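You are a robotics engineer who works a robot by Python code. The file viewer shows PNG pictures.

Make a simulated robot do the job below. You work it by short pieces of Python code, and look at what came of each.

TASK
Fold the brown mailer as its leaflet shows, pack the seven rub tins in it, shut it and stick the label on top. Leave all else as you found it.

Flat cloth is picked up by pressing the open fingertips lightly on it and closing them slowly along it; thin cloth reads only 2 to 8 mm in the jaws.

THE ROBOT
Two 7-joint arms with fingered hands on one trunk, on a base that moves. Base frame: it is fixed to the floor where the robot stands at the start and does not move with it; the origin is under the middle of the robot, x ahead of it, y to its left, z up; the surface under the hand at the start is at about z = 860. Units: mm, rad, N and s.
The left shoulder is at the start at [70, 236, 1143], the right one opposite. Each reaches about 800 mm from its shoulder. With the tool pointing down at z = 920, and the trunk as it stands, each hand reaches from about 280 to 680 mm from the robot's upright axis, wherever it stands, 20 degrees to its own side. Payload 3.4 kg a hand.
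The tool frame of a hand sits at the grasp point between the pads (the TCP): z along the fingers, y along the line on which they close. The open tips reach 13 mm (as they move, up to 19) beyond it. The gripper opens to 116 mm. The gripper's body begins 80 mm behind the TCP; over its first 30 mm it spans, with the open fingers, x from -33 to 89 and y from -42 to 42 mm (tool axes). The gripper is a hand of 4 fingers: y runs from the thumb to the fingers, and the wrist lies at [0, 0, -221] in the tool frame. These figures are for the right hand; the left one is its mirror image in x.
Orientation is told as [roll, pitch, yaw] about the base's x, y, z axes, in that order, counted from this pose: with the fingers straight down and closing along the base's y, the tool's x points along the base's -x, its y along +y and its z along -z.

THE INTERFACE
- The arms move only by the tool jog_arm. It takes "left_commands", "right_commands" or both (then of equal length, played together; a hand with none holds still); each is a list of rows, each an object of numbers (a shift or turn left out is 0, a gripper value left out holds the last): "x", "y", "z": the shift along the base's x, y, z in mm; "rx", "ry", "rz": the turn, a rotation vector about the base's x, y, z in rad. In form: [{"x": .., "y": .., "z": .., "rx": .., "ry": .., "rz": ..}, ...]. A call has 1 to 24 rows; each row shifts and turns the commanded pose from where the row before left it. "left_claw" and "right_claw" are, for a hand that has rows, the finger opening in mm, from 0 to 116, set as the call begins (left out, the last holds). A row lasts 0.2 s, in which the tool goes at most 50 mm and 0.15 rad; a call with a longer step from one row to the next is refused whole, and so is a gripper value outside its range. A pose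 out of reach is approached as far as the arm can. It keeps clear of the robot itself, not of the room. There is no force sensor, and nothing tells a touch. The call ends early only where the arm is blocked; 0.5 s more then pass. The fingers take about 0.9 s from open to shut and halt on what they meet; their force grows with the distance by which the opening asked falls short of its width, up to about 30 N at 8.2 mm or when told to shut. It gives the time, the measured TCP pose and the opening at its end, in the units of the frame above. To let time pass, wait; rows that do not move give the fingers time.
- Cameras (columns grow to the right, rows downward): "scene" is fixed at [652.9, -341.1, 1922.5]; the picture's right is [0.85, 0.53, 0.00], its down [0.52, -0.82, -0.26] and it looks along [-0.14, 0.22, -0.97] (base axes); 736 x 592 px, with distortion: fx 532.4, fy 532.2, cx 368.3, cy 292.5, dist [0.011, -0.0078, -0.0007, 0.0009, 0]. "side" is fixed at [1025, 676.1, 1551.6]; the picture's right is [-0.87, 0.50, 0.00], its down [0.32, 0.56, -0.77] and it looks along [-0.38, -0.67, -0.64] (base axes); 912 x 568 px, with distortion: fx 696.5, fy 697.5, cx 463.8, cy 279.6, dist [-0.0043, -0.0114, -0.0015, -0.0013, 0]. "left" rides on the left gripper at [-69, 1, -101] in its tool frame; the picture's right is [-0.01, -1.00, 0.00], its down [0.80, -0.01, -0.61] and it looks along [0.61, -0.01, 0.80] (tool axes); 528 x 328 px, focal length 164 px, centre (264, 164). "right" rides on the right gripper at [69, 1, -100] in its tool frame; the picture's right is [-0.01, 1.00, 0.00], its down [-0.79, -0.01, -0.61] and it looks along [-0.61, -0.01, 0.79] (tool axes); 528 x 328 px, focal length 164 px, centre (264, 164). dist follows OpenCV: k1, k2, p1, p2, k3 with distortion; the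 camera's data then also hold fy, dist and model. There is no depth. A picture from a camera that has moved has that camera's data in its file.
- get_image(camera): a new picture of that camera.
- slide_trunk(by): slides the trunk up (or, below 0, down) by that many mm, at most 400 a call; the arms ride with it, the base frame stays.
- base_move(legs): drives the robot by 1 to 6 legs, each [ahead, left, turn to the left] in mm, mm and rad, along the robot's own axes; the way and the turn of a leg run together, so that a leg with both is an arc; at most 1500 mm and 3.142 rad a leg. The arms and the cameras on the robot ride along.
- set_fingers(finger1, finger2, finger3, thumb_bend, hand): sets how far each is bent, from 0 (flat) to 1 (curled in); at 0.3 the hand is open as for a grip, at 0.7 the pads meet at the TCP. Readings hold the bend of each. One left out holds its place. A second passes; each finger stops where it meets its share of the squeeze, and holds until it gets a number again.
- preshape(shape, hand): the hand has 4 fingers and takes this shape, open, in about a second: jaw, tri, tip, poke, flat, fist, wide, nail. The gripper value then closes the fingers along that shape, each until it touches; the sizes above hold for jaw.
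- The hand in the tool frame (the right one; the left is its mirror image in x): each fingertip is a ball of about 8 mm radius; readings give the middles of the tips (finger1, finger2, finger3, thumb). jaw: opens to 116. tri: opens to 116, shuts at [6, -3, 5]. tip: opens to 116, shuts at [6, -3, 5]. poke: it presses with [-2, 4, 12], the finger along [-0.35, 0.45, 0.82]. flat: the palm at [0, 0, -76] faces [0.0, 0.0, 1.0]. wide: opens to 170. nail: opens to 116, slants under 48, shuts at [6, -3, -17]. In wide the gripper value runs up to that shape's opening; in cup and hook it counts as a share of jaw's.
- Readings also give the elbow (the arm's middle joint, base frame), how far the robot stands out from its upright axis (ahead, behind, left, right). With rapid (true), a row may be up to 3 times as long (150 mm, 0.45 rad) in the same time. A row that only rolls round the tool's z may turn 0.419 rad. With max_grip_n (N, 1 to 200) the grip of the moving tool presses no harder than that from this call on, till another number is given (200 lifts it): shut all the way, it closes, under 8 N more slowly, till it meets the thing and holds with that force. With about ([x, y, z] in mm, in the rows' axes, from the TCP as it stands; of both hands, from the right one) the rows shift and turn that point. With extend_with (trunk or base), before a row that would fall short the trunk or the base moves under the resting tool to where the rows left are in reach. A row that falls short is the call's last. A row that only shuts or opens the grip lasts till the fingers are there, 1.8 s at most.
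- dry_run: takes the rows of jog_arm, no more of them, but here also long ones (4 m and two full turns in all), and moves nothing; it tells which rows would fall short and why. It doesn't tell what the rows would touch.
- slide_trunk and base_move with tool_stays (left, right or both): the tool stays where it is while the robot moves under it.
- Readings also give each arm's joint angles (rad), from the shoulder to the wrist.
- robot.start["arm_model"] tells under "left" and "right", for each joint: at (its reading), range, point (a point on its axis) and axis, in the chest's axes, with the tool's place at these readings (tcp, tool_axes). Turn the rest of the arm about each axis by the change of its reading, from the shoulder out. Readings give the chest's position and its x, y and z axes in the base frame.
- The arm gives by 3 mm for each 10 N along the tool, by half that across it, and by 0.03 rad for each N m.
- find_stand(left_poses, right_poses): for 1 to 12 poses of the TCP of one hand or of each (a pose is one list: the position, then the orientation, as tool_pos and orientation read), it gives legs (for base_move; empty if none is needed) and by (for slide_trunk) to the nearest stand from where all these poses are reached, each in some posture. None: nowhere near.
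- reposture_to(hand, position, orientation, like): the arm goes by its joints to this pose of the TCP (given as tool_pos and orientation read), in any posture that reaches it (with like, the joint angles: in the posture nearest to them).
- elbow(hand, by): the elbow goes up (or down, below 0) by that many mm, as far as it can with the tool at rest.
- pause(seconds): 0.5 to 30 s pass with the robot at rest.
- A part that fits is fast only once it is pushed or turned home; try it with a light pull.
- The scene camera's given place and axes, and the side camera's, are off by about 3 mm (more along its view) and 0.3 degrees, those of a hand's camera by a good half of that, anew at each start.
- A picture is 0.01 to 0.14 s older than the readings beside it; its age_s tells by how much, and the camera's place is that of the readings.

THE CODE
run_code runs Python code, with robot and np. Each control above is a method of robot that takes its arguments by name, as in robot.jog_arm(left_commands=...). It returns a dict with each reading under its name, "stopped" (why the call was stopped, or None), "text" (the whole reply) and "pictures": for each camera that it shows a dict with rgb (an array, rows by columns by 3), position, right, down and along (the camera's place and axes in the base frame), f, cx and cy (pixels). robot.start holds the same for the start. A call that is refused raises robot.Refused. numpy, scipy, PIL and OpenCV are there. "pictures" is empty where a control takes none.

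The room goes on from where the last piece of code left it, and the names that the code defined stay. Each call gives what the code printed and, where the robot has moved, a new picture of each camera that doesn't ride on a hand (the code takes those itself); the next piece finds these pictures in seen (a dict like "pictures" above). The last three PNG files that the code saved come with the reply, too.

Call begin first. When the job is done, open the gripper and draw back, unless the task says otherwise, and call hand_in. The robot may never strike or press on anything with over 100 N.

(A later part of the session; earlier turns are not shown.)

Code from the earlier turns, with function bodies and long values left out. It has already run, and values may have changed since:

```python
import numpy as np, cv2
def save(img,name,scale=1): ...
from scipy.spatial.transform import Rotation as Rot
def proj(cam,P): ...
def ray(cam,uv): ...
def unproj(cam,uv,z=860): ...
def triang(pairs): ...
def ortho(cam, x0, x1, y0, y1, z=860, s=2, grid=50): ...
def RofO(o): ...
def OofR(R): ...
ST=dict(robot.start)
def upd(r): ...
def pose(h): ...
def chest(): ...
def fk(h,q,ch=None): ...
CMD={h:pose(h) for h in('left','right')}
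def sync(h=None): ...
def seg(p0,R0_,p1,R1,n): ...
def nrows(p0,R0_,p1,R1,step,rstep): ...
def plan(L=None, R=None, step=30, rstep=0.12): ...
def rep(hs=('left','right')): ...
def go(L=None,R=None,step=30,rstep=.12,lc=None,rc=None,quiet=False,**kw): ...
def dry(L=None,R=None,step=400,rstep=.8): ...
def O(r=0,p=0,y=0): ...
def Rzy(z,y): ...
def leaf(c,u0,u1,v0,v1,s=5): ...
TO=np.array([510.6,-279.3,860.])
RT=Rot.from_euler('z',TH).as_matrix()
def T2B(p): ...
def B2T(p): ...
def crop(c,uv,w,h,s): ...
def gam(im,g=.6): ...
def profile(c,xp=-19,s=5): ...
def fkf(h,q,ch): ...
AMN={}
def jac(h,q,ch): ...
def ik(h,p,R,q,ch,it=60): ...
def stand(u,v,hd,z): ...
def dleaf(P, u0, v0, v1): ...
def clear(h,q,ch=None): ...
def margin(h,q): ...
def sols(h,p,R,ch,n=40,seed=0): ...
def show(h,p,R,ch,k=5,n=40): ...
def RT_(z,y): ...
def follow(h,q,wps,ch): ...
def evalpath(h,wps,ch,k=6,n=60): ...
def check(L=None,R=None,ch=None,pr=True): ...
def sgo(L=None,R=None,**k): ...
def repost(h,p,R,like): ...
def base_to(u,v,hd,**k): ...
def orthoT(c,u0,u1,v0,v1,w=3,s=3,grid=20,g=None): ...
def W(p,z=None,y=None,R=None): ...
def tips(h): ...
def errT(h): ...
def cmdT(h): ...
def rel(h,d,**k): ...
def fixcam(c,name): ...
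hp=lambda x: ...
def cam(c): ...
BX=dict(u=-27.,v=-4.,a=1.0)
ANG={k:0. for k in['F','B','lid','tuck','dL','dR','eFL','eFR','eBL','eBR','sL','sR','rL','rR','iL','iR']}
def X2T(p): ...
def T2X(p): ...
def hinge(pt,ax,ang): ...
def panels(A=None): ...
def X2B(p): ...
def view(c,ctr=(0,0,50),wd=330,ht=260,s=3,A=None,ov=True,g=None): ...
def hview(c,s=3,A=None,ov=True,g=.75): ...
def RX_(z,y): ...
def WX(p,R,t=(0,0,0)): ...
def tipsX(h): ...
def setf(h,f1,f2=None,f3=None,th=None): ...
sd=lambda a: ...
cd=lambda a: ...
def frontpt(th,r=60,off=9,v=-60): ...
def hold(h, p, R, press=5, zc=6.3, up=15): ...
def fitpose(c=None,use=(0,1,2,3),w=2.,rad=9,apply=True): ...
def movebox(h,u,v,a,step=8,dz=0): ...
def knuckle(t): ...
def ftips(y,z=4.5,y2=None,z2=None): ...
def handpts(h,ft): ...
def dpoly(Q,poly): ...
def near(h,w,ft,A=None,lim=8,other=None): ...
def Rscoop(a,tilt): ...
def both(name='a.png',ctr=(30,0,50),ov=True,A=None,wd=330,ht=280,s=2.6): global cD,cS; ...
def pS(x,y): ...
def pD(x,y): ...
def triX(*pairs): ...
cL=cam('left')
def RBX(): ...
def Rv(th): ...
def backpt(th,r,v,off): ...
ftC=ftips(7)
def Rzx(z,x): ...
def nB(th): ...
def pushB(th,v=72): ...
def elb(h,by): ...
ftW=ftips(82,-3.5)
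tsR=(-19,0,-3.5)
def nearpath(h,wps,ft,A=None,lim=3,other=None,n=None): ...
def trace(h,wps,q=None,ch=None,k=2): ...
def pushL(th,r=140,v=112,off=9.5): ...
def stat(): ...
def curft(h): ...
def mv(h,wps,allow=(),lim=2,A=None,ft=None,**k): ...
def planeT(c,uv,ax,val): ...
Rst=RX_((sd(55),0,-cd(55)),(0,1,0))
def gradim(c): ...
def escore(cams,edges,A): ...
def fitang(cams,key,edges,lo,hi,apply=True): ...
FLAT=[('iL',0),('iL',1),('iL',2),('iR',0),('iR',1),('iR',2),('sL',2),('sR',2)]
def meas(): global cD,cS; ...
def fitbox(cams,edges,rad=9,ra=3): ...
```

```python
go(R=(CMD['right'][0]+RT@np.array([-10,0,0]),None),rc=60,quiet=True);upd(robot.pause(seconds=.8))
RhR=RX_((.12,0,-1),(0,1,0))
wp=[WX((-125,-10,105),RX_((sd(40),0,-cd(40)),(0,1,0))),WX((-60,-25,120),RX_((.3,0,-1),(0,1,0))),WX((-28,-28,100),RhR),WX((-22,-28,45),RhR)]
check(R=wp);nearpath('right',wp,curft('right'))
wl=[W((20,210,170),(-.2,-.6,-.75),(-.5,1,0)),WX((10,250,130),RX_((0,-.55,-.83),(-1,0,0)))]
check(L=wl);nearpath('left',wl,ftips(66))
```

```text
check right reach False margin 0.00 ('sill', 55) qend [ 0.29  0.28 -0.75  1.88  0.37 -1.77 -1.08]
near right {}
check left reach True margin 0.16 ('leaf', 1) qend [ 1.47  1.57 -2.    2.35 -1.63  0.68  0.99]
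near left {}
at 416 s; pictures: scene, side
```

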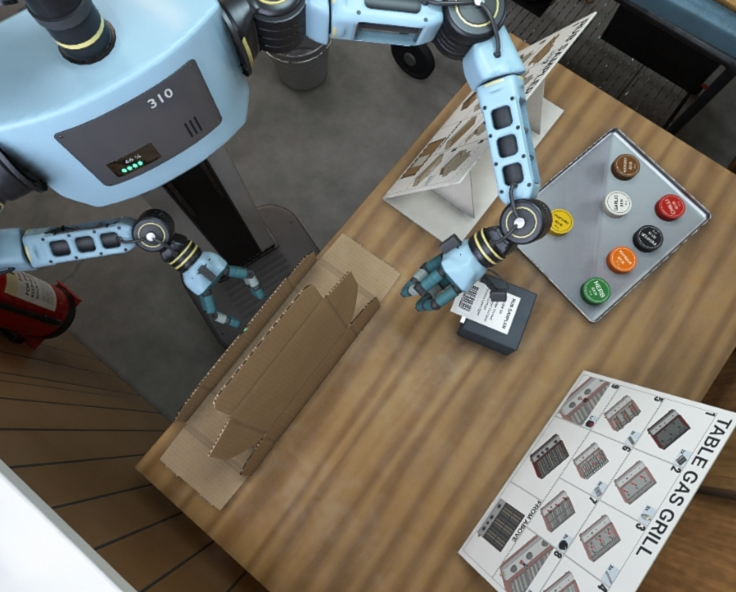

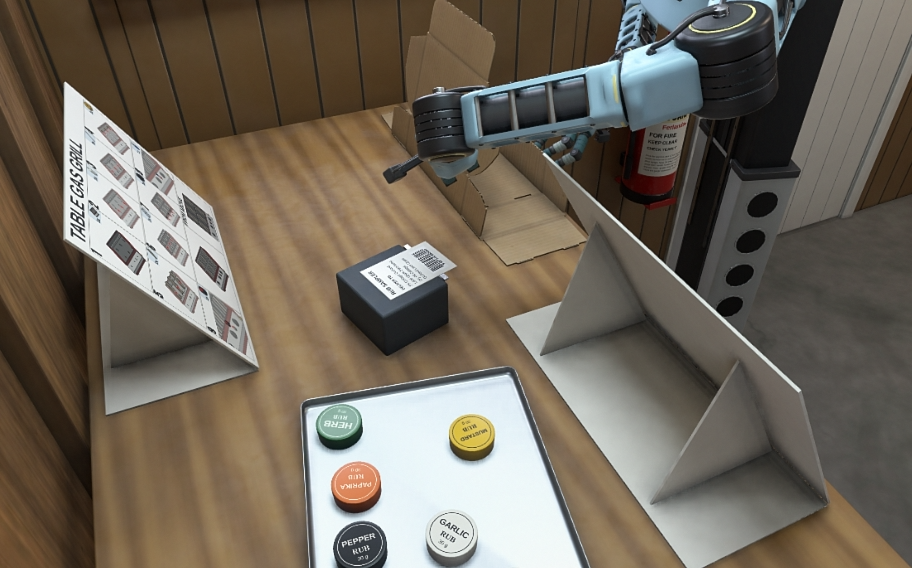

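```python
def earpose(h,key,ph,alpha,tilt=42,r=56,w=42,A=None,gap=0):
    s=1 if key[2]=='L' else -1;fb=1 if key[1]=='B' else -1
    A={**(A or {}),key:ph};poly=panels(A)['e'+key[1:]]
    hp=np.array([81*fb,127*s,w]);d=np.array([-fb*sd(ph),s*cd(ph),0]);n=np.array([fb*cd(ph),s*sd(ph),0])
    ap=np.array([cd(alpha),s*sd(alpha),0]);z=-ap*sd(tilt)+[0,0,-cd(tilt)]
    side=np.array([-sd(alpha),s*cd(alpha),0])   # horizontal, toward the robot for alpha=90
    camdir=side*CAMSIDE[key];x=camdir*(1 if h=='right' else -1);Rx=Rzx(z,x)
    rows=[Rx@np.array([k*19,0,4.5]) for k in(1,-1)];dd=[q@n for q in rows]
    f=np.clip(.5+(dd[1]-dd[0])/24,0,1);anchor=rows[0]*f+rows[1]*(1-f)
    P,rad,nm=handpts(h,ftC);m=np.array([k[:3] in('tip','dis','pro') for k in nm]);P=P[m]@Rx.T;rad=rad[m]
    c=hp+d*(r-7*(1-abs(2*f-1)))-anchor
    for off in np.arange(40,-10,-.5):
        if (dpoly(c+n*off+P,poly)-rad-1.5).min()<=0:break
    return (X2B(c+n*(off+gap)),RBX()@Rx)
CAMSIDE={'eBL':1,'eFL':1,'eBR':1,'eFR':1}
An={'B':87,'lid':0,'F':87,'dL':0}
def earpath(h,key,al,A,phs=(0,15,30,45,60,75,90,105,118,130),**k):
    return [earpose(h,key,p,np.interp(p,[0,60,130],al),A=A,**k) for p in phs]
phs=(0,15,30,45,60,75,90,105,118,130)
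holdR=WX((-22,-30,6),RX_((0,0,-1),(0,1,0)))
for key,al in(('eBL',(82,90,140)),('eFL',(115,100,85))):
    for cs in(1,-1):
        CAMSIDE[key]=cs;print(key,cs)
        for p,w in zip(phs,earpath('left',key,al,An)):print('  ',p,near('left',w,ftC,{**An,key:p},3,(holdR,ftW)))
```

```text
eBL 1
   0 ['eBL-dist1 -0', 'eBL-tip1 1']
   15 ['eBL-dist1 -0', 'eBL-tip1 0']
   30 ['eBL-dist1 -0', 'eBL-tip1 0']
   45 ['eBL-tip1 -0', 'eBL-dist1 -0']
   60 ['eBL-tip1 -0', 'eBL-dist1 0']
   75 ['eBL-tip1 -0', 'eBL-dist1 0']
   90 ['eBL-tip1 -0', 'eBL-dist1 0']
   105 ['eBL-tip1 -0', 'eBL-dist1 1']
   118 ['eBL-tip1 -0', 'eBL-dist1 1']
   130 ['eBL-tip1 -0', 'eBL-dist1 1']
eBL -1
   0 ['eBL-dist3 -0', 'eBL-tip3 1']
   15 ['eBL-dist3 -0', 'eBL-tip3 0']
   30 ['eBL-dist3 -0', 'eBL-tip3 0']
   45 ['eBL-tip3 -0', 'eBL-dist3 -0']
   60 ['eBL-tip3 -0', 'eBL-dist3 0']
   75 ['eBL-tip3 -0', 'eBL-dist3 0']
   90 ['eBL-tip3 -0', 'eBL-dist3 0']
   105 ['eBL-tip3 -0', 'eBL-dist3 1']
   118 ['eBL-tip3 -0', 'eBL-dist3 1']
   130 ['eBL-tip3 -0', 'eBL-dist3 1']
eFL 1
   0 ['eFL-dist0 -0', 'eFL-tip0 0']
   15 ['eFL-dist0 -0', 'eFL-tip0 0']
   30 ['eFL-tip0 -0', 'eFL-dist0 -0']
   45 ['eFL-tip0 -0', 'eFL-dist0 0']
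   60 ['eFL-tip0 -0', 'eFL-dist0 0']
   75 ['eFL-tip0 -0', 'eFL-dist0 0']
   90 ['eFL-tip1 -0', 'eFL-dist1 1']
   105 ['eFL-tip1 -0', 'eFL-dist1 1']
   118 ['eFL-tip1 -0', 'eFL-dist1 1']
   130 ['eFL-tip1 -0', 'eFL-dist1 1']
eFL -1
   0 ['eFL-dist2 -0', 'eFL-tip2 0']
   15 ['eFL-dist2 -0', 'eFL-tip2 0']
   30 ['eFL-tip2 -0', 'eFL-dist2 -0']
   45 ['eFL-tip2 -0', 'eFL-dist2 0']
   60 ['eFL-tip2 -0', 'eFL-dist2 0']
   75 ['eFL-tip2 -0', 'eFL-dist2 0']
   90 ['eFL-tip3 -0', 'eFL-dist3 1']
   105 ['eFL-tip3 -0', 'eFL-dist3 1']
   118 ['dL-cam 2', 'eFL-tip3 -0', 'eFL-dist3 1']
   130 ['dL-cam 2', 'eFL-tip3 -0', 'eFL-dist3 1']
at 416 s; pictures: none, as the robot has not moved
```

```python
CAMSIDE={'eBL':-1,'eFL':-1,'eBR':1,'eFR':1}
AL={'eBL':(82,90,135),'eFL':(115,100,95),'eBR':(82,90,135),'eFR':(115,100,90)}
def hw(u,v,t=0): return [WX((u,v,110),RX_((t,0,-1),(0,1,0))),WX((u,v,5),RX_((t,0,-1),(0,1,0)))]
for st in[(-452,113,-17.4,1367),(-480,113,-17.4,1340),(-470,60,-10,1340)]:
    ch=stand(*st);print(st)
    evalpath('left',earpath('left','eBL',AL['eBL'],An,phs=(0,45,90,130),tilt=38),ch,1,16)
    evalpath('left',earpath('left','eFL',AL['eFL'],An,phs=(0,45,90,130),tilt=38),ch,1,16)
    evalpath('right',hw(-22,-30,.1),ch,2,16)
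old=dict(BX);BX.update(v=10,a=0)
for st in[(-452,113,-17.4,1300),(-440,100,-5,1300),(-440,70,0,1330),(-450,130,-5,1280)]:
    ch=stand(*st);print(st)
    evalpath('right',earpath('right','eBR',AL['eBR'],An,phs=(0,45,90,130),tilt=36),ch,2,16)
    evalpath('right',earpath('right','eFR',AL['eFR'],An,phs=(0,45,90,130),tilt=36),ch,2,16)
    evalpath('left',hw(-28,30),ch,1,16)
BX.update(old)
```

```text
(-452, 113, -17.4, 1367)
   left m0.03 ('leaf', -8) [ 1.38  0.81 -2.27  1.46 -0.46  0.41 -1.68] [-73. 434. 449.] -> [ 1.36  0.51 -2.39  1.94  0.03 -0.88 -1.22]
   left m0.18 ('tab', 61) [ 0.94  0.92 -2.28  2.25 -0.4  -0.86 -1.68] [-125.  475.  385.] -> [ 1.37  0.66 -2.38  1.92  0.01 -0.32 -1.88]
   right m0.41 ('tab', 58) [ 1.51  0.48 -2.08  1.86  1.24 -1.04 -0.4 ] [-247. -306.  480.] -> [ 1.29  0.35 -2.16  1.57  1.12 -0.87 -0.41]
   right m0.34 ('sill', 55) [ 0.57  0.47 -1.03  1.86  0.66 -1.67 -0.84] [-345. -272.  300.] -> [ 0.48  0.41 -1.12  1.57  0.55 -1.38 -0.91]
(-480, 113, -17.4, 1340)
   left m0.01 ('leaf', -7) [ 1.49  0.77 -2.35  1.41 -0.35  0.48 -1.72] [-93. 425. 443.] -> [ 1.48  0.54 -2.41  1.97  0.12 -0.81 -1.26]
   left m0.19 ('tab', 61) [ 0.94  1.05 -2.14  2.32 -0.25 -0.78 -1.86] [-165.  500.  375.] -> [ 1.44  0.72 -2.33  1.93  0.36 -0.26 -2.21]
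   right m0.28 ('tab', 58) [ 0.64  0.4  -0.99  1.8   0.7  -1.72 -0.88] [-349. -263.  282.] -> [ 0.55  0.36 -1.08  1.54  0.59 -1.44 -0.94]
   right m0.17 ('tab', 58) [ 1.79  0.31 -2.3   1.8   1.55 -0.84 -0.45] [-252. -269.  521.] -> [ 1.53  0.19 -2.39  1.54  1.42 -0.7  -0.42]
(-470, 60, -10, 1340)
   left m0.01 ('leaf', 22) [ 0.31  0.04  0.17  1.33  0.65 -1.69  1.53] [-252.  279.  228.] -> [-0.36 -0.4  -0.04  1.99  0.07 -1.12  2.34]
   left m0.19 ('tab', 61) [-0.73  0.64 -0.3   2.32 -2.64  0.8  -0.43] [-462.  459.  294.] -> [-0.01  0.57 -0.57  1.92 -2.25  1.06 -0.73]
   right m0.24 ('tab', 58) [ 1.74  0.39 -2.23  1.92  1.39 -0.93 -0.2 ] [-201. -309.  507.] -> [ 1.48  0.27 -2.33  1.67  1.23 -0.79 -0.17]
   right m0.22 ('sill', 32) [ 0.53  0.41 -0.95  1.92  0.62 -1.79 -0.73] [-315. -295.  266.] -> [ 0.44  0.39 -1.05  1.67  0.51 -1.5  -0.79]
(-452, 113, -17.4, 1300)
   right m0.29 ('sill', 48) [-0.3   0.39  0.09  2.08 -2.13  1.59  1.89] [-535. -217.  191.] -> [ 0.27  0.27 -0.33  1.6  -2.16  1.71  1.71]
   right m0.44 ('sill', 13) [-0.29  0.84 -0.15  2.08  1.28 -1.21 -1.08] [-542. -316.  255.] -> [ 0.39  0.5  -0.6   1.6   1.23 -1.51 -1.33]
   left m0.48 ('tab', 58) [ 1.6   0.4  -1.95  1.95 -1.68  1.22  0.3 ] [-41. 320. 439.] -> [ 1.4   0.31 -2.08  1.75 -1.86  1.06  0.3 ]
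(-440, 100, -5, 1300)
   right m0.35 ('sill', 39) [ 0.61  0.49 -0.38  1.05 -1.91  1.66  1.41] [-241. -273.  255.] -> [-0.2   0.49 -0.16  2.06 -2.38  1.2   2.59]
   right m0.07 ('sill', 40) [ 0.57  0.19  0.14  1.05 -2.46  1.88  1.25] [-229. -210.  231.] -> [-0.16 -0.27  0.24  2.06 -2.78  1.58  2.  ]
   right m0.25 ('sill', 48) [-0.6   0.17  0.42  2.25 -2.15  1.62  1.77] [-527. -185.  205.] -> [-0.05  0.3  -0.02  1.88 -2.19  1.75  1.73]
   right m0.27 ('sill', 7) [-0.79  0.62  0.31  2.25 -1.91  1.22  1.97] [-542. -292.  267.] -> [ 0.02  0.66 -0.29  1.88 -1.91  1.46  1.89]
   left m0.46 ('tab', 58) [ 1.62  0.15 -1.96  1.82 -1.61  1.19  0.18] [-77. 322. 444.] -> [ 1.42  0.06 -2.11  1.61 -1.77  1.04  0.16]
(-440, 70, 0, 1330)
   right m0.31 ('sill', 40) [ 0.44  0.44 -0.17  1.14 -2.05  1.66  1.41] [-241. -277.  257.] -> [-0.33  0.19 -0.01  2.06 -2.55  1.24  2.42]
   right m0.02 ('sill', 40) [ 0.47  0.1   0.33  1.14 -2.63  1.88  1.19] [-226. -201.  241.] -> [-0.24 -0.38  0.3   2.06 -2.83  1.47  1.93]
   right m0.26 ('sill', 48) [-0.65 -0.05  0.46  2.24 -2.28  1.59  1.63] [-518. -162.  237.] -> [-0.15  0.13  0.1   1.89 -2.36  1.75  1.64]
   right m0.27 ('sill', 9) [-0.85  0.43  0.3   2.24 -2.03  1.18  1.9 ] [-538. -287.  288.] -> [-0.13  0.55 -0.18  1.89 -2.03  1.43  1.86]
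   left m0.51 ('tab', 58) [ 1.4   0.19 -1.85  1.78 -1.8   1.31  0.08] [-104.  333.  417.] -> [ 1.22  0.11 -1.99  1.54 -1.94  1.13  0.02]
(-450, 130, -5, 1280)
   right m0.30 ('sill', 40) [ 0.7   0.52 -0.39  0.95 -1.89  1.7   1.36] [-238. -251.  253.] -> [-0.16  0.57 -0.1   2.06 -2.26  1.23  2.59]
   right m0.35 ('sill', 29) [ 0.72  0.57 -0.5   0.95  1.35 -1.66 -1.77] [-239. -261.  260.] -> [-0.12  0.76 -0.22  2.06  0.95 -1.09 -0.44]
   right m0.22 ('sill', 48) [-0.54  0.24  0.5   2.22 -2.06  1.68  1.8 ] [-522. -179.  183.] -> [ 0.01  0.38  0.01  1.85 -2.1   1.79  1.74]
   right m0.30 ('sill', 22) [-0.77  0.67  0.41  2.22 -1.81  1.28  1.95] [-543. -276.  253.] -> [ 0.06  0.75 -0.26  1.85 -1.8   1.48  1.87]
   left m0.47 ('tab', 58) [ 1.39  0.12 -1.68  1.7  -1.76  1.46  0.11] [-92. 343. 369.] -> [ 1.23  0.07 -1.83  1.52 -1.91  1.29  0.06]
at 416 s; pictures: none, as the robot has not moved
```

```python
def trunk(by,stay='both'):
    c=dict(CMD);upd(robot.slide_trunk(by=by,tool_stays=stay));sync();print(ST['chest position']);rep()
trunk(40)
mv('right',[(CMD['right'][0]+RT@np.array([-5,-50,0]),None)])
Rq=RX_((sd(5),-.1,-1),(-1,0,0))
mv('left',[W((0,190,180),(0,-.4,-.9),(-.3,1,0)),WX((-75,150,140),Rq),WX((-86,100,110),Rq)],lc=45,ft=ftips(30))
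cL=cam('left');save(hview(cL),'l.png')
mv('left',[WX((-85,100,48),Rq)],step=15)
go(L=(None,None),lc=0,max_grip_n=16,quiet=True);print(np.round(tipsX('left'),1))
movebox('left',-62,-84,0)
go(L=(None,None),lc=45,max_grip_n=200,quiet=True)
mv('left',[WX((-85,100,115),CMD['left'][1])],allow=('F-','eFL'))
cS=cam('scene');cD=cam('side');fitbox([cS,cD],FLAT);meas();both()
```

```text
[75.5, -119.1, 1347.9]
left p [ 597.  -111.2 1043.7] o [-0.85, 0.417, -0.184] err [0. 0. 0.] [0. 0. 0.] open 0.1 q [ 1.33  1.04 -1.77  1.38 -0.6   1.14 -1.26] elb [ 461.  212. 1304.]
right p [ 311.9 -268.   890.2] o [0.0, -0.961, -0.101] err [0. 0. 0.] [0. 0. 0.] open 59.1 q [-0.35  0.59 -1.1   2.01 -1.04 -0.88 -0.21] elb [ -74. -459. 1117.]
right p [ 300.9 -319.1  889.3] o [0.001, -0.958, -0.103] err [-0.8 -1.9 -0.9] [ 0.001  0.003 -0.001] open 59.1 q [-0.37  0.76 -1.03  2.08 -1.   -0.82 -0.13] elb [ -82. -493. 1139.]
Traceback (most recent call last):
  File "code72", line 7, in <module>
    mv('left',[W((0,190,180),(0,-.4,-.9),(-.3,1,0)),WX((-75,150,140),Rq),WX((-86,100,110),Rq)],lc=45,ft=ftips(30))
    ~~^^^^^^^^^^^^^^^^^^^^^^^^^^^^^^^^^^^^^^^^^^^^^^^^^^^^^^^^^^^^^^^^^^^^^^^^^^^^^^^^^^^^^^^^^^^^^^^^^^^^^^^^^^^^
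  File "code61", line 12, in mv
    if bad: raise RuntimeError('near: %s'%bad)
            ^^^^^^^^^^^^^^^^^^^^^^^^^^^^^^^^^^
RuntimeError: near: {(1, 'dL-tip'): -6.0, (1, 'dL-dist'): -10.0, (1, 'dL-prox'): -6.0}
at 418 s; pictures: scene, side
```

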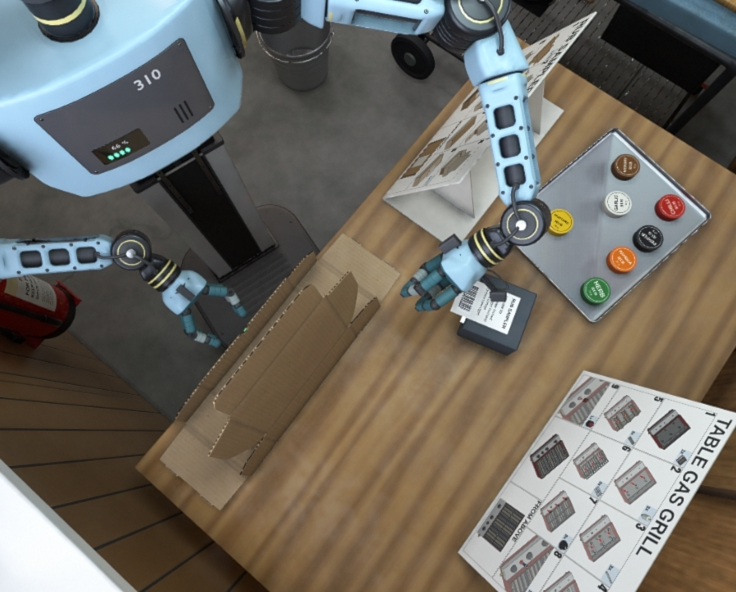

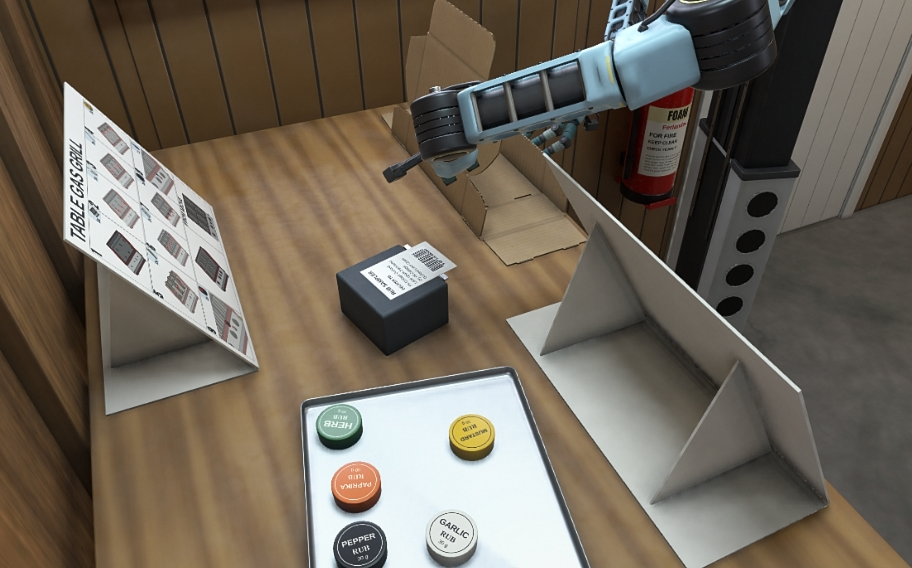

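```python
import inspect
names=['upd','sync','pose','rep','go','sgo','mv','rel','check','trace','evalpath','clear','follow','ik','stand','chest','repost','elb','trunk','base_to','W','WX','RT_','RX_','Rzy','Rzx','RBX','Rv','X2T','T2X','X2B','tips','tipsX','errT','setf','hold','movebox','panels','near','nearpath','handpts','ftips','ftC','ftW','curft','backpt','frontpt','pushL','earpose','earpath','cam','proj','unproj','triang','triX','pS','pD','planeT','ortho','orthoT','crop','gam','save','both','hview','fitpose','fitbox','fitang','meas','stat']
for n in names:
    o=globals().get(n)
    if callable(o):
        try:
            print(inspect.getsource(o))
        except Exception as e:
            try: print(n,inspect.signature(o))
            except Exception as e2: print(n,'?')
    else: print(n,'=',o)
```

```text
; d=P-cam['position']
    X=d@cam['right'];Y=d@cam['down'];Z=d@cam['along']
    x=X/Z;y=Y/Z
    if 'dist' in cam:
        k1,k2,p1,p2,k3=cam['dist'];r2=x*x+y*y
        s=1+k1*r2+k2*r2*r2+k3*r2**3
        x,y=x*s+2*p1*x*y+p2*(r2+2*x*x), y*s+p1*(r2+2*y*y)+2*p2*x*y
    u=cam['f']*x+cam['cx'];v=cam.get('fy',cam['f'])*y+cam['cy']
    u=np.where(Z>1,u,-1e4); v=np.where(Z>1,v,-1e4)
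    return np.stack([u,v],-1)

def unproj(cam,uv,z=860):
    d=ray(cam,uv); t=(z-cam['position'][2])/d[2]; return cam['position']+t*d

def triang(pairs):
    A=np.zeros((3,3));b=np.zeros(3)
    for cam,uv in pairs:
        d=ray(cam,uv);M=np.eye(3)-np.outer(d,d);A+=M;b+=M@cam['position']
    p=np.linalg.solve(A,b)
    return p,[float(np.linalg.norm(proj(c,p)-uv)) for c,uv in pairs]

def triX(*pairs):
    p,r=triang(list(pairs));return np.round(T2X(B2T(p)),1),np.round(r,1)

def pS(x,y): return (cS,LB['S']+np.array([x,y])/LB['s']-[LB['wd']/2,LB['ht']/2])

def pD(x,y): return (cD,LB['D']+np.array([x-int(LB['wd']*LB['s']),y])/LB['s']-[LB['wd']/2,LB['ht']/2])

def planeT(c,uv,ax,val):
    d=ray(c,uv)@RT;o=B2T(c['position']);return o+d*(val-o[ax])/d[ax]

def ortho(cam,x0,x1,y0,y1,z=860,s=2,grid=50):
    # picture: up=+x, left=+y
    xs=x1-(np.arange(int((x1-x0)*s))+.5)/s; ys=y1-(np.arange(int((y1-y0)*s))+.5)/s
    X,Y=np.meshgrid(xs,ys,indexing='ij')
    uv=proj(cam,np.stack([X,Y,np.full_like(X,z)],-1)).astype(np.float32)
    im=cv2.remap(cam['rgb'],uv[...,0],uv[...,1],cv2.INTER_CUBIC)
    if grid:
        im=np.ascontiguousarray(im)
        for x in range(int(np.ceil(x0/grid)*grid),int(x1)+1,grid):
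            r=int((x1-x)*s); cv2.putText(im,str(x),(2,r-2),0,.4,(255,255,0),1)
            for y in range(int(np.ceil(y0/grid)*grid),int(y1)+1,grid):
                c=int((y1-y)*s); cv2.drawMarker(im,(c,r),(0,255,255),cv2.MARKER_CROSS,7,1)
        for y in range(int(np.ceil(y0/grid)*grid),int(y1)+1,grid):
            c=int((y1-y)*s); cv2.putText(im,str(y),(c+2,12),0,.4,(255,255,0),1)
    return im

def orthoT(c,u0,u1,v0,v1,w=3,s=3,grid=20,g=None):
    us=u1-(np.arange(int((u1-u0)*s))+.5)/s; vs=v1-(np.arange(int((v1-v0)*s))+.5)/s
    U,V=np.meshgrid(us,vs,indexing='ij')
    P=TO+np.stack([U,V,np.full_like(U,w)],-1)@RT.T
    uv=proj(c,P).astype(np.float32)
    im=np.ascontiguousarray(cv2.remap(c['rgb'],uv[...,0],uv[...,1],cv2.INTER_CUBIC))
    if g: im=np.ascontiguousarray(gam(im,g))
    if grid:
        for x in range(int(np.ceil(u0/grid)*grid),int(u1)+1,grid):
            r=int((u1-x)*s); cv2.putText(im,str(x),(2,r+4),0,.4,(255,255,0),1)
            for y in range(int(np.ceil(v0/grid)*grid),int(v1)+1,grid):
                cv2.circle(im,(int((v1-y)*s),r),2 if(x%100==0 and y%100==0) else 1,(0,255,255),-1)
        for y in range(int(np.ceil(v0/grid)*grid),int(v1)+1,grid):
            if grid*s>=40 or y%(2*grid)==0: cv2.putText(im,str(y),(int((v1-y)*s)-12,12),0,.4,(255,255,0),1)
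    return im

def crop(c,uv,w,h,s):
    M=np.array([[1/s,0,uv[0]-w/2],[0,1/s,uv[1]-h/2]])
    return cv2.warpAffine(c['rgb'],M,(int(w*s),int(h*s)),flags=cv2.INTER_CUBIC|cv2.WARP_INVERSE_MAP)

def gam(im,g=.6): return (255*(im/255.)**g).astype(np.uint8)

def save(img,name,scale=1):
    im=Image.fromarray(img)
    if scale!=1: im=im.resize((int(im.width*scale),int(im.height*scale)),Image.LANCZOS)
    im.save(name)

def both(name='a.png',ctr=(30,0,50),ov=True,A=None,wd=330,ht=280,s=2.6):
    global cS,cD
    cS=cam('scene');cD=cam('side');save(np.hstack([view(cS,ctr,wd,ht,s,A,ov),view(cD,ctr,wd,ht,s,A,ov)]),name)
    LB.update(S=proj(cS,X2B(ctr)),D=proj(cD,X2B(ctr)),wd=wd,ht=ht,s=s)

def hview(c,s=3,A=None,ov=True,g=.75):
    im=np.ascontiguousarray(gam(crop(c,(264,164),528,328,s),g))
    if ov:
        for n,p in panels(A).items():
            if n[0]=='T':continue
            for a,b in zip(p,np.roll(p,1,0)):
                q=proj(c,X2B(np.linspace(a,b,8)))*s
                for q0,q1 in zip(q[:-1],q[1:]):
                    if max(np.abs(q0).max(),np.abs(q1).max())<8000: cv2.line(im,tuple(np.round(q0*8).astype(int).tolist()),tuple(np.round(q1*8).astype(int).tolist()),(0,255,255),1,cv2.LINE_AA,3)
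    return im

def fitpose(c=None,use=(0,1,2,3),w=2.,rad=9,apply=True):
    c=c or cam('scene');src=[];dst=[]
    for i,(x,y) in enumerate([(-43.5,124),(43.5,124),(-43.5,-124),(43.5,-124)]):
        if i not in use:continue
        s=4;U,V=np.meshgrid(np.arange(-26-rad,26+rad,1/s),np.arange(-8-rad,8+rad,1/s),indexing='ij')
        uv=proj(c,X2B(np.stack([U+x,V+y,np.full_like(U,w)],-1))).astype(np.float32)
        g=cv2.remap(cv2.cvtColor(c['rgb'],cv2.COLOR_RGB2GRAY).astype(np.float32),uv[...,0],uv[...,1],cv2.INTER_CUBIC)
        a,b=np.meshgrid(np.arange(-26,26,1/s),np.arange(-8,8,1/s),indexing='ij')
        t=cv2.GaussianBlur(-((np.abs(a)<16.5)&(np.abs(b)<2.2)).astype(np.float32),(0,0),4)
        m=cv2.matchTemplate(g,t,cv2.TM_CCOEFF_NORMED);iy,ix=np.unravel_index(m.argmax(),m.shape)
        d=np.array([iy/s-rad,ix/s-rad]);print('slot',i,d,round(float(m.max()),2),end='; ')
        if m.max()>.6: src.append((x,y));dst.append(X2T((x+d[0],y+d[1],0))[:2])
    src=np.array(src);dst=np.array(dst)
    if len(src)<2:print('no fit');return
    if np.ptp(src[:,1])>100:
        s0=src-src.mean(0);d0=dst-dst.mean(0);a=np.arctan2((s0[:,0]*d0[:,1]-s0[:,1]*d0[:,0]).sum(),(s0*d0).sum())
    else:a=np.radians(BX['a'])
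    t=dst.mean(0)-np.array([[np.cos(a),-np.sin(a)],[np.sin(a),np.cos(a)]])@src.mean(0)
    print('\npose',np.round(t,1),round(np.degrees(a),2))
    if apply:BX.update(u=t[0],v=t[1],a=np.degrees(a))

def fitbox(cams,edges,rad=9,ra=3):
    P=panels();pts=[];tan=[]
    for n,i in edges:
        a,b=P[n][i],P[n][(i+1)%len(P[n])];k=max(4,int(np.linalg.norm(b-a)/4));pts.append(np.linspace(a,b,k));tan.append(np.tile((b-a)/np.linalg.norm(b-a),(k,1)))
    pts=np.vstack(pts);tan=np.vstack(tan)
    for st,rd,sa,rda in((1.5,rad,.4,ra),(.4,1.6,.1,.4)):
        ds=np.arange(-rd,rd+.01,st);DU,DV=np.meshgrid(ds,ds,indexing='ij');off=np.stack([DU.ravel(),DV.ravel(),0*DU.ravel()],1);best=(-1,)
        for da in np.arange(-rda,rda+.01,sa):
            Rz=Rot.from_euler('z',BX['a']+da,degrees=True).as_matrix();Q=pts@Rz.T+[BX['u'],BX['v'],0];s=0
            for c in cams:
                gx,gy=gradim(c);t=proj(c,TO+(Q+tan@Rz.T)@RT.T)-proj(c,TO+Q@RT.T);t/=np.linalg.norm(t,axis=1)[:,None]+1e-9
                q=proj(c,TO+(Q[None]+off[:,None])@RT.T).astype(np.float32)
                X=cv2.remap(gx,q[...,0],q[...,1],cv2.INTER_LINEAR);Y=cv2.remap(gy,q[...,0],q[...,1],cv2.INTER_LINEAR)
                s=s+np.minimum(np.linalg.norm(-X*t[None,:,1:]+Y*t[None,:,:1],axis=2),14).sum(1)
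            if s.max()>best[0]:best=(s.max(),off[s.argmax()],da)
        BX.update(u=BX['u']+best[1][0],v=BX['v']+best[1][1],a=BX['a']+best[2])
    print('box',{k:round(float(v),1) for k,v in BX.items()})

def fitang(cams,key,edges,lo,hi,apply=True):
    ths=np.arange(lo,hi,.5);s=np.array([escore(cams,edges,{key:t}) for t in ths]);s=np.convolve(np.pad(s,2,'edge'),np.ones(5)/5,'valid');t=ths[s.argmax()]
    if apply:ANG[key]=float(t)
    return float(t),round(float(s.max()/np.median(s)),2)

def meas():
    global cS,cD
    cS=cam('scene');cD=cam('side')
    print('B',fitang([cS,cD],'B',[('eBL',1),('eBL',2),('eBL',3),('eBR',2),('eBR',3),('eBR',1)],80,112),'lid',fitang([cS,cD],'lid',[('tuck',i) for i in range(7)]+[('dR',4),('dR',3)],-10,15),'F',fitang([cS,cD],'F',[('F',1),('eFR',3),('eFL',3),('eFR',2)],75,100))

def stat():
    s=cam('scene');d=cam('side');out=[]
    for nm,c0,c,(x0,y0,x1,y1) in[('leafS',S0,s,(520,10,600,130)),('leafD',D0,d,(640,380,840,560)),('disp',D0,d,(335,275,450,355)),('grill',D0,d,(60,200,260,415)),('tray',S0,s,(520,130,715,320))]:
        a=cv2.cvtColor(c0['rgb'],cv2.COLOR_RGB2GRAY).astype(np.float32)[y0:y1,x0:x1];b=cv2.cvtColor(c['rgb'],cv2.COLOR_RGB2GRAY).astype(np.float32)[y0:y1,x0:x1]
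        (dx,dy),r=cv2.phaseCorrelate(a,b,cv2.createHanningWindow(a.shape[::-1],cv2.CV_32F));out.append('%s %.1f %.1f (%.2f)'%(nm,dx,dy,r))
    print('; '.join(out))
at 418 s; pictures: none, as the robot has not moved
```

```python
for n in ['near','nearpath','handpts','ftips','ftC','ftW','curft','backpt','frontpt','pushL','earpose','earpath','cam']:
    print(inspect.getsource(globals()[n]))
print(AL,An,ANG,BX,CAMSIDE)
both('a.png',(30,0,50))
save(np.hstack([cS['rgb'][:568],cD['rgb']]),'b.png')
```

```text
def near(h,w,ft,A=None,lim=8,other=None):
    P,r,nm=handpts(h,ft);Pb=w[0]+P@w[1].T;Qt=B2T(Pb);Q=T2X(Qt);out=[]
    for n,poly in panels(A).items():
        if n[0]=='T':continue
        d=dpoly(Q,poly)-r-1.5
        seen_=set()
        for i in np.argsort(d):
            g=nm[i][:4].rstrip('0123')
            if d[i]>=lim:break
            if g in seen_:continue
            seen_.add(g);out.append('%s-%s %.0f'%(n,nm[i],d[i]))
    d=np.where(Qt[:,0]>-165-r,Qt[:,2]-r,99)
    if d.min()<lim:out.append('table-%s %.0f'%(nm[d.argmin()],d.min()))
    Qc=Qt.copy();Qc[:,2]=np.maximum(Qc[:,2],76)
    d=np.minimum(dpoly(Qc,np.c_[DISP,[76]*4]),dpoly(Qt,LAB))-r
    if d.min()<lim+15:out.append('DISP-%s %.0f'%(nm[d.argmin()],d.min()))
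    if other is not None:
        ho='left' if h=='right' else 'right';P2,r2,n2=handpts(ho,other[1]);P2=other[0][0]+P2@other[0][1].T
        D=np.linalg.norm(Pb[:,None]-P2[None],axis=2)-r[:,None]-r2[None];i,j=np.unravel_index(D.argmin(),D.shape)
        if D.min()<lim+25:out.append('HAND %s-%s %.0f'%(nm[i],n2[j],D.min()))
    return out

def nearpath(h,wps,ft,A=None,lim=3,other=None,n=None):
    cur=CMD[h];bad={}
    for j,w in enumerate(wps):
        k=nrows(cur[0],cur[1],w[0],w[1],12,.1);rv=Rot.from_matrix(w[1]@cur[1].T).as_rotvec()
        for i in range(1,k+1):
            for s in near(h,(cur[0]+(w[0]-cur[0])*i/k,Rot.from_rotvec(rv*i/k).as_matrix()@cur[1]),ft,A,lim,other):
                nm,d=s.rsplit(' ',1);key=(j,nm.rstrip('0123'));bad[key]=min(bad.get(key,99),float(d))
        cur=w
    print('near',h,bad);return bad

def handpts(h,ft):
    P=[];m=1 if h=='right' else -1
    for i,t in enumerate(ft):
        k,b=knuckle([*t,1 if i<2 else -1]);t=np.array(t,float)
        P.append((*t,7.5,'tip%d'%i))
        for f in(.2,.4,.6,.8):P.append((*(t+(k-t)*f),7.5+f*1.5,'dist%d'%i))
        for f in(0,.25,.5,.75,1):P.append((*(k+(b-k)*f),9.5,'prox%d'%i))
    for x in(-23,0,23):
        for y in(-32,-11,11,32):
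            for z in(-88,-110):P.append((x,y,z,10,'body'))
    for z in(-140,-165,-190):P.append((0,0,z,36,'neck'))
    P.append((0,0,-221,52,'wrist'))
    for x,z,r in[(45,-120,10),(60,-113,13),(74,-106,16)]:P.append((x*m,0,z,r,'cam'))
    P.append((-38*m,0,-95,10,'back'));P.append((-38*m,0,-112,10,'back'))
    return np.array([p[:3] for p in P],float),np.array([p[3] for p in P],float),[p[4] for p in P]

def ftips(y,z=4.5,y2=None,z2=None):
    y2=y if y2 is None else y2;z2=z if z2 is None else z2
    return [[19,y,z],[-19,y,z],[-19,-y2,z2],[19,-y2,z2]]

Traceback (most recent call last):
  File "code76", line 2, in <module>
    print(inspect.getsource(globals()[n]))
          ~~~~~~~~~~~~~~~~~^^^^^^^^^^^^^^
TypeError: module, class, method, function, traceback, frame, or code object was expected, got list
at 418 s; pictures: none, as the robot has not moved
```

```python
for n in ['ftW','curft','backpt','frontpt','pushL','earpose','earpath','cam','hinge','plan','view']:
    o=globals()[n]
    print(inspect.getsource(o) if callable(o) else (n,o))
print(AL,An,ANG,BX,CAMSIDE)
both('a.png',(30,0,50))
save(np.hstack([cS['rgb'][:568],cD['rgb']]),'b.png')
```

```text
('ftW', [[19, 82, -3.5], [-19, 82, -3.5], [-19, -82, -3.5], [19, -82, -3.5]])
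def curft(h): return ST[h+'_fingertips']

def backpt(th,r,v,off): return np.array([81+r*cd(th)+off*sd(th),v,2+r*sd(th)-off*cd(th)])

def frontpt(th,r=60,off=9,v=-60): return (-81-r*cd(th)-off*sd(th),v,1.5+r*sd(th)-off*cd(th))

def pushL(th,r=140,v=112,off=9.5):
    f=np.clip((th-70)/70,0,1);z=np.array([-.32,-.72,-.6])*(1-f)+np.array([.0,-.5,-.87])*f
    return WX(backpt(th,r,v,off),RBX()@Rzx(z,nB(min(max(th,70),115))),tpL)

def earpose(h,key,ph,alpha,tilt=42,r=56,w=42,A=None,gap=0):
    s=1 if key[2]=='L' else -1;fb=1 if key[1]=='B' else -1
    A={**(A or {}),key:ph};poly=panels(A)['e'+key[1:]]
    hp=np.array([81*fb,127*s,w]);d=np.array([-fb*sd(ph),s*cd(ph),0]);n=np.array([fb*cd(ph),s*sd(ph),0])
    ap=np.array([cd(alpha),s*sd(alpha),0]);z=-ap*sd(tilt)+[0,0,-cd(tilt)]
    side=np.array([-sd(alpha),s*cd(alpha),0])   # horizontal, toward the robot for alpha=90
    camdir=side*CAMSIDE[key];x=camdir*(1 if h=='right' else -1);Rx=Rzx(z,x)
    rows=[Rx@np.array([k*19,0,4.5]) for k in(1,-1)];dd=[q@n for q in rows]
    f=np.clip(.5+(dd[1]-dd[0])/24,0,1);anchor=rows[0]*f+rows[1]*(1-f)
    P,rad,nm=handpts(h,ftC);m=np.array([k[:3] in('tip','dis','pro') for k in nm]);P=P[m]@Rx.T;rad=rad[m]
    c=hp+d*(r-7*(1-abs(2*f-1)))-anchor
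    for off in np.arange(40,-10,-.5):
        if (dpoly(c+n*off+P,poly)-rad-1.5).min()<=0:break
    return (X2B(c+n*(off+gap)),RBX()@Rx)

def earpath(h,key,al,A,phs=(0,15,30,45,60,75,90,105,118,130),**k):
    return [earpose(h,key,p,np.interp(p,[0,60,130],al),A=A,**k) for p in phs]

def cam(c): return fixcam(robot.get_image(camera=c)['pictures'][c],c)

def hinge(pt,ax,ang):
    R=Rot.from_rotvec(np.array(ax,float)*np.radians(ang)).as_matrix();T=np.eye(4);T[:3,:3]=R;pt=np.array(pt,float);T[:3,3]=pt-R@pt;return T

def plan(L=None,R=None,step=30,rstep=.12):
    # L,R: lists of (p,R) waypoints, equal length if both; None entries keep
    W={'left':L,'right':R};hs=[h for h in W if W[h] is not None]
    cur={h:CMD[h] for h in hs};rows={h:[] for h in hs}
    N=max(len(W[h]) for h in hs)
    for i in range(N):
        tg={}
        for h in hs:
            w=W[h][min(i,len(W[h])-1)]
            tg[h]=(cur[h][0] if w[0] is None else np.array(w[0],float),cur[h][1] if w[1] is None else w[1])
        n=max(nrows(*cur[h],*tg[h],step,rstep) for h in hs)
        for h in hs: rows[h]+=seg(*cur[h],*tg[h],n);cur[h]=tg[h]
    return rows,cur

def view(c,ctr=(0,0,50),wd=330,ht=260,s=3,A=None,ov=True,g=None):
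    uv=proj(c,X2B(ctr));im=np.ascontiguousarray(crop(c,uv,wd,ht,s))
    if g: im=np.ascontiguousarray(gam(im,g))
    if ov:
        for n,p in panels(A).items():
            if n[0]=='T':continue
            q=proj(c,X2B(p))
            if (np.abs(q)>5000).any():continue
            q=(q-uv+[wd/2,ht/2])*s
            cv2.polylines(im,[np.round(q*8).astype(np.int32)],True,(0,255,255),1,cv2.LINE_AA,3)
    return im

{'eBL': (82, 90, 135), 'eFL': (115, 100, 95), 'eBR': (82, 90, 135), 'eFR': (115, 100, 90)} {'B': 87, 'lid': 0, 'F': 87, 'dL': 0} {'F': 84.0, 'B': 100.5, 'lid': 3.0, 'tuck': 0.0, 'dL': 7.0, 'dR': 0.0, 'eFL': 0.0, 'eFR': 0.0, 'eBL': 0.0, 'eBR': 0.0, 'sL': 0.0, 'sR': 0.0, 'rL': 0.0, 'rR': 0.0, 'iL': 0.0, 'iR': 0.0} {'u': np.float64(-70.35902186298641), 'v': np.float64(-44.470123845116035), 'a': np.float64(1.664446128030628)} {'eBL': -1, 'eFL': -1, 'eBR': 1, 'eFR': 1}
at 418 s; pictures: a.png, b.png
```

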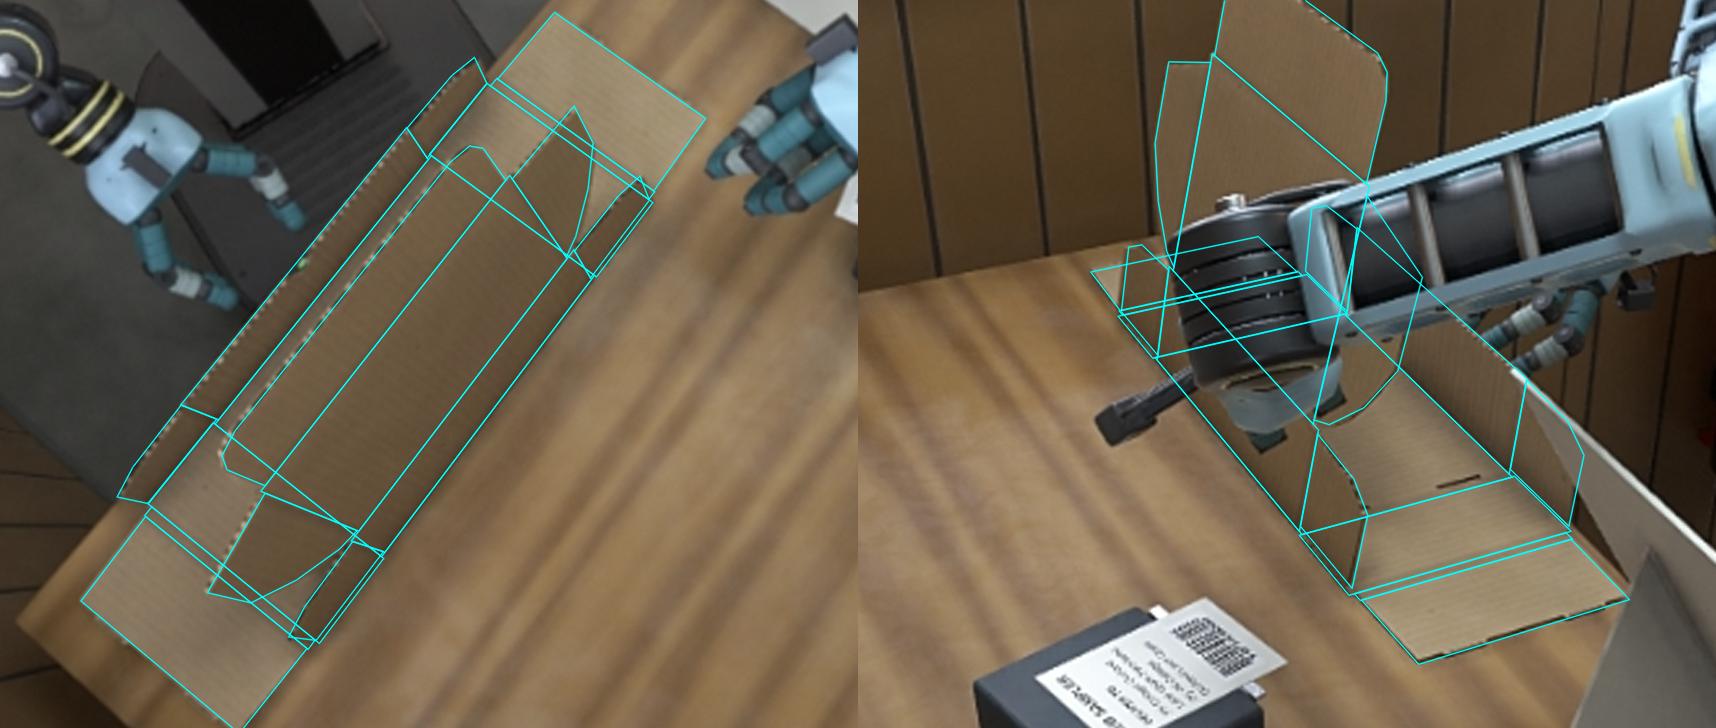

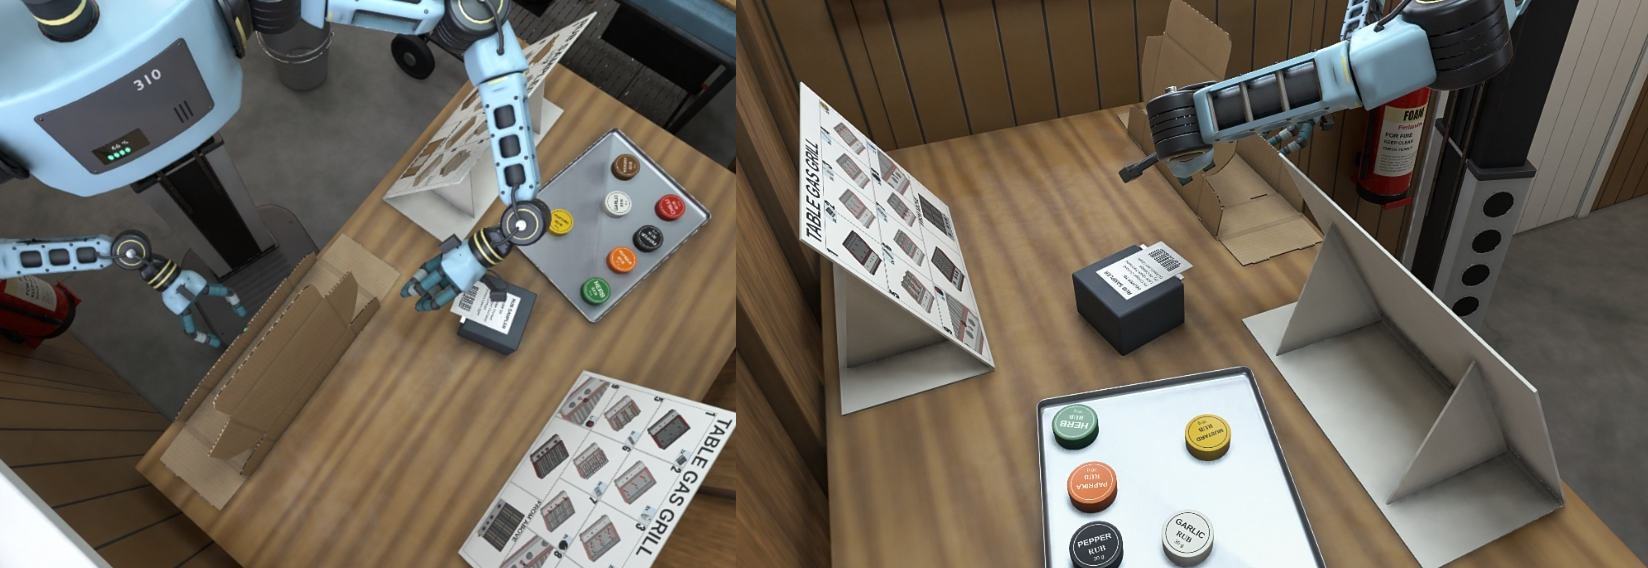

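```python
print(ftC)
ch=chest()
for yy in (1,-1):
  for zz in [(sd(4),0,-1),(sd(4),.3,-1),(sd(4),.6,-1)]:
    Rr=RX_(zz,(yy,0,0))
    p0=WX((-85,-60,110),Rr);p1=WX((-85,-60,48),Rr)
    p2=(p1[0]+RT@np.array([8,-40,0]),Rr)
    print(yy,zz)
    evalpath('right',[p0,p1,p2],ch,k=3,n=40)
print(ST['right_joint angles'])
print(AMN['right']['lo'],AMN['right']['hi'])
```

```text
[[19, 7, 4.5], [-19, 7, 4.5], [-19, -7, 4.5], [19, -7, 4.5]]
1 (np.float64(0.0697564737441253), 0, -1)
   right m0.37 ('wall', 33) [ 1.56  0.71 -2.12  2.15  1.17 -1.09  1.21] [-290. -349.  472.] -> [ 1.46  0.73 -2.2   1.97  1.1  -0.94  1.1 ]
   right m0.26 ('sill', 21) [ 0.41  0.66 -0.92  2.14  0.69 -1.74  0.74] [-396. -305.  284.] -> [ 0.36  0.72 -0.93  1.97  0.67 -1.52  0.62]
   right m0.09 ('wall', 61) [ 1.82  0.54 -2.38  2.15  1.28 -0.86  1.31] [-262. -321.  528.] -> [ 1.69  0.55 -2.48  1.97  1.19 -0.73  1.23]
1 (np.float64(0.0697564737441253), 0.3, -1)
   right m0.16 ('tab', 76) [ 0.    0.33 -0.33  2.11  0.63 -1.85  0.26] [-453. -215.  226.] -> [-0.02  0.38 -0.29  1.9   0.65 -1.66  0.11]
   right m0.19 ('wall', 15) [ 1.73  0.81 -2.33  2.11  1.46 -0.69  0.91] [-316. -367.  501.] -> [ 1.59  0.8  -2.38  1.9   1.52 -0.57  0.7 ]
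   right m0.22 ('wall', 13) [ 1.7   0.83 -2.3   2.11 -1.69  0.71 -2.24] [-319. -369.  495.] -> [ 1.57  0.81 -2.34  1.9  -1.64  0.59 -2.44]
1 (np.float64(0.0697564737441253), 0.6, -1)
   right m0.17 ('tab', 68) [-0.04  0.27 -0.15  2.01  0.84 -1.84  0.12] [-458. -201.  222.] -> [-0.02  0.31 -0.12  1.76  0.85 -1.7  -0.07]
   right m0.00 ('sill', 45) [ 0.04  0.55 -0.34  2.01 -2.07  1.62 -2.86] [-460. -270.  251.] -> [ 0.16  0.74 -0.56  1.76 -1.9   1.34 -3.  ]
   right m0.29 ('wall', -1) [ 1.63  0.95 -2.28  2.01  1.88 -0.6   0.39] [-348. -383.  480.] -> [ 1.41  0.93 -2.2   1.76  2.01 -0.59  0.09]
-1 (np.float64(0.0697564737441253), 0, -1)
   right m0.36 ('wall', 33) [ 1.57  0.7  -2.13  2.14 -1.96  1.08  1.22] [-289. -349.  474.] -> [ 1.47  0.72 -2.21  1.97 -2.04  0.94  1.11]
   right m0.23 ('sill', 29) [ 0.36  0.62 -0.86  2.14 -2.49  1.78  0.7 ] [-402. -295.  274.] -> [ 0.3   0.69 -0.87  1.97 -2.51  1.55  0.58]
   right m0.37 ('wall', 24) [ 1.31  0.79 -1.85  2.14 -2.06  1.26  1.12] [-315. -358.  425.] -> [ 1.22  0.82 -1.92  1.97 -2.13  1.1   1.  ]
-1 (np.float64(0.0697564737441253), 0.3, -1)
   right m0.35 ('sill', 40) [ 0.15  0.61 -0.55  2.11 -2.28  1.65  0.48] [-442. -287.  262.] -> [ 0.12  0.64 -0.54  1.9  -2.27  1.48  0.3 ]
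   right m0.24 ('wall', 12) [ 1.68  0.84 -2.28  2.11 -1.7   0.72  0.9 ] [-321. -370.  492.] -> [ 1.55  0.82 -2.33  1.9  -1.65  0.6   0.7 ]
   right m0.40 ('wall', 1) [ 1.37  0.95 -1.93  2.11 -1.8   0.93  0.85] [-351. -381.  443.] -> [ 1.28  0.94 -1.98  1.9  -1.77  0.79  0.65]
-1 (np.float64(0.0697564737441253), 0.6, -1)
   right m0.24 ('tab', 68) [-0.02  0.37 -0.22  2.01 -2.21  1.77  0.19] [-460. -228.  231.] -> [-0.    0.4  -0.2   1.76 -2.2   1.63 -0.01]
   right m0.51 ('sill', 7) [ 0.18  0.77 -0.56  2.01 -1.91  1.42  0.37] [-452. -320.  289.] -> [ 0.17  0.75 -0.57  1.76 -1.9   1.33  0.14]
   right m0.04 ('tab', 68) [-0.06  0.07 -0.04  2.01 -2.47  1.96 -0.01] [-448. -153.  214.] -> [-0.03  0.13  0.01  1.76 -2.45  1.81 -0.18]
[-0.367, 0.757, -1.028, 2.075, -1.0, -0.819, -0.127]
[-1.15192 -0.40143 -2.56563  0.03491 -2.86234 -2.00713 -3.00197] [2.96706 2.56563 2.56563 2.51327 2.86234 2.00713 3.00197]
at 418 s; pictures: none, as the robot has not moved
```

```python
Rr=RX_((sd(5),.25,-1),(1,0,0))
wps=[W((-205,-70,120),R=CMD['right'][1]),WX((-88,-50,125),Rr),WX((-88,-50,105),Rr)]
trace('right',wps+[WX((-85,-50,48),Rr),(WX((-85,-50,48),Rr)[0]+RT@np.array([8,-40,0]),Rr)],k=3)
nearpath('right',wps+[WX((-85,-50,48),Rr)],curft('right'))
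```

```text
[-0.38  0.8  -1.02  2.17 -0.95 -0.85 -0.18] True ('sill', 44) [-569. -283.  289.]
    [-0.39  0.91 -0.99  2.42 -0.82 -0.97 -0.31] True ('sill', 21) [-570. -306.  310.]
    [-0.37  0.8  -0.93  2.47 -0.57 -1.14 -0.32] True ('sill', 42) [-565. -285.  289.]
    [-0.33  0.66 -0.83  2.48 -0.34 -1.33 -0.3 ] True ('sill', 68) [-554. -259.  266.]
    [-0.28  0.51 -0.71  2.46 -0.14 -1.52 -0.24] True ('sill', 100) [-536. -229.  245.]
    [-0.23  0.36 -0.57  2.41  0.04 -1.69 -0.17] True ('sill', 134) [-514. -198.  228.]
    [-0.17  0.21 -0.43  2.32  0.17 -1.85 -0.08] True ('tab', 154) [-488. -169.  218.]
    [-0.1   0.08 -0.29  2.22  0.27 -1.97  0.02] True ('tab', 155) [-460. -143.  213.]
    [-0.09  0.18 -0.31  2.09  0.4  -1.84  0.14] True ('tab', 115) [-466. -169.  216.]
    [-0.1   0.2  -0.28  1.97  0.42 -1.72  0.07] True ('tab', 77) [-469. -177.  217.]
    [-0.08  0.23 -0.23  1.94  0.46 -1.72  0.03] True ('tab', 77) [-465. -185.  219.]
near right {}
at 418 s; pictures: none, as the robot has not moved
```

```python
wps=[W((-190,-80,105),R=CMD['right'][1]),WX((-88,-50,108),Rr)]
trace('right',wps,k=3)
mv('right',wps,rc=50)
both('a.png',(-40,0,50))
cR=cam('right');save(hview(cR,2.5),'b.png')
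print(np.round(tipsX('right'),1))
```

```text
[-0.37  0.79 -1.02  2.15 -0.94 -0.84 -0.18] True ('sill', 45) [-566. -282.  288.]
    [-0.35  0.9  -0.97  2.36 -0.78 -0.92 -0.3 ] True ('sill', 20) [-562. -307.  306.]
    [-0.32  0.8  -0.91  2.4  -0.53 -1.1  -0.3 ] True ('sill', 39) [-556. -288.  287.]
    [-0.29  0.68 -0.83  2.42 -0.3  -1.28 -0.27] True ('sill', 62) [-545. -265.  266.]
    [-0.25  0.54 -0.71  2.4  -0.1  -1.46 -0.21] True ('sill', 90) [-530. -239.  247.]
    [-0.2   0.41 -0.59  2.35  0.07 -1.63 -0.13] True ('sill', 120) [-511. -211.  231.]
    [-0.16  0.27 -0.46  2.28  0.21 -1.77 -0.04] True ('tab', 138) [-489. -185.  221.]
    [-0.11  0.15 -0.32  2.18  0.33 -1.9   0.07] True ('tab', 138) [-467. -161.  215.]
    [-0.09  0.11 -0.27  2.15  0.36 -1.93  0.1 ] True ('tab', 137) [-459. -154.  214.]
right p [ 344.2 -360.8  968.6] o [0.079, 0.249, -1.648] err [-0.2 -1.4  0.6] [ 0.004  0.005 -0.   ] open 49.8 q [-0.09  0.12 -0.28  2.15  0.37 -1.93  0.12] elb [  35. -389. 1076.]
[[ -55.3  -32.4  111.3]
 [ -54.8  -69.6  102.8]
 [-121.2  -67.9   96.5]
 [-120.5  -32.1  105.3]]
at 423 s; pictures: scene, side, a.png, b.png
```

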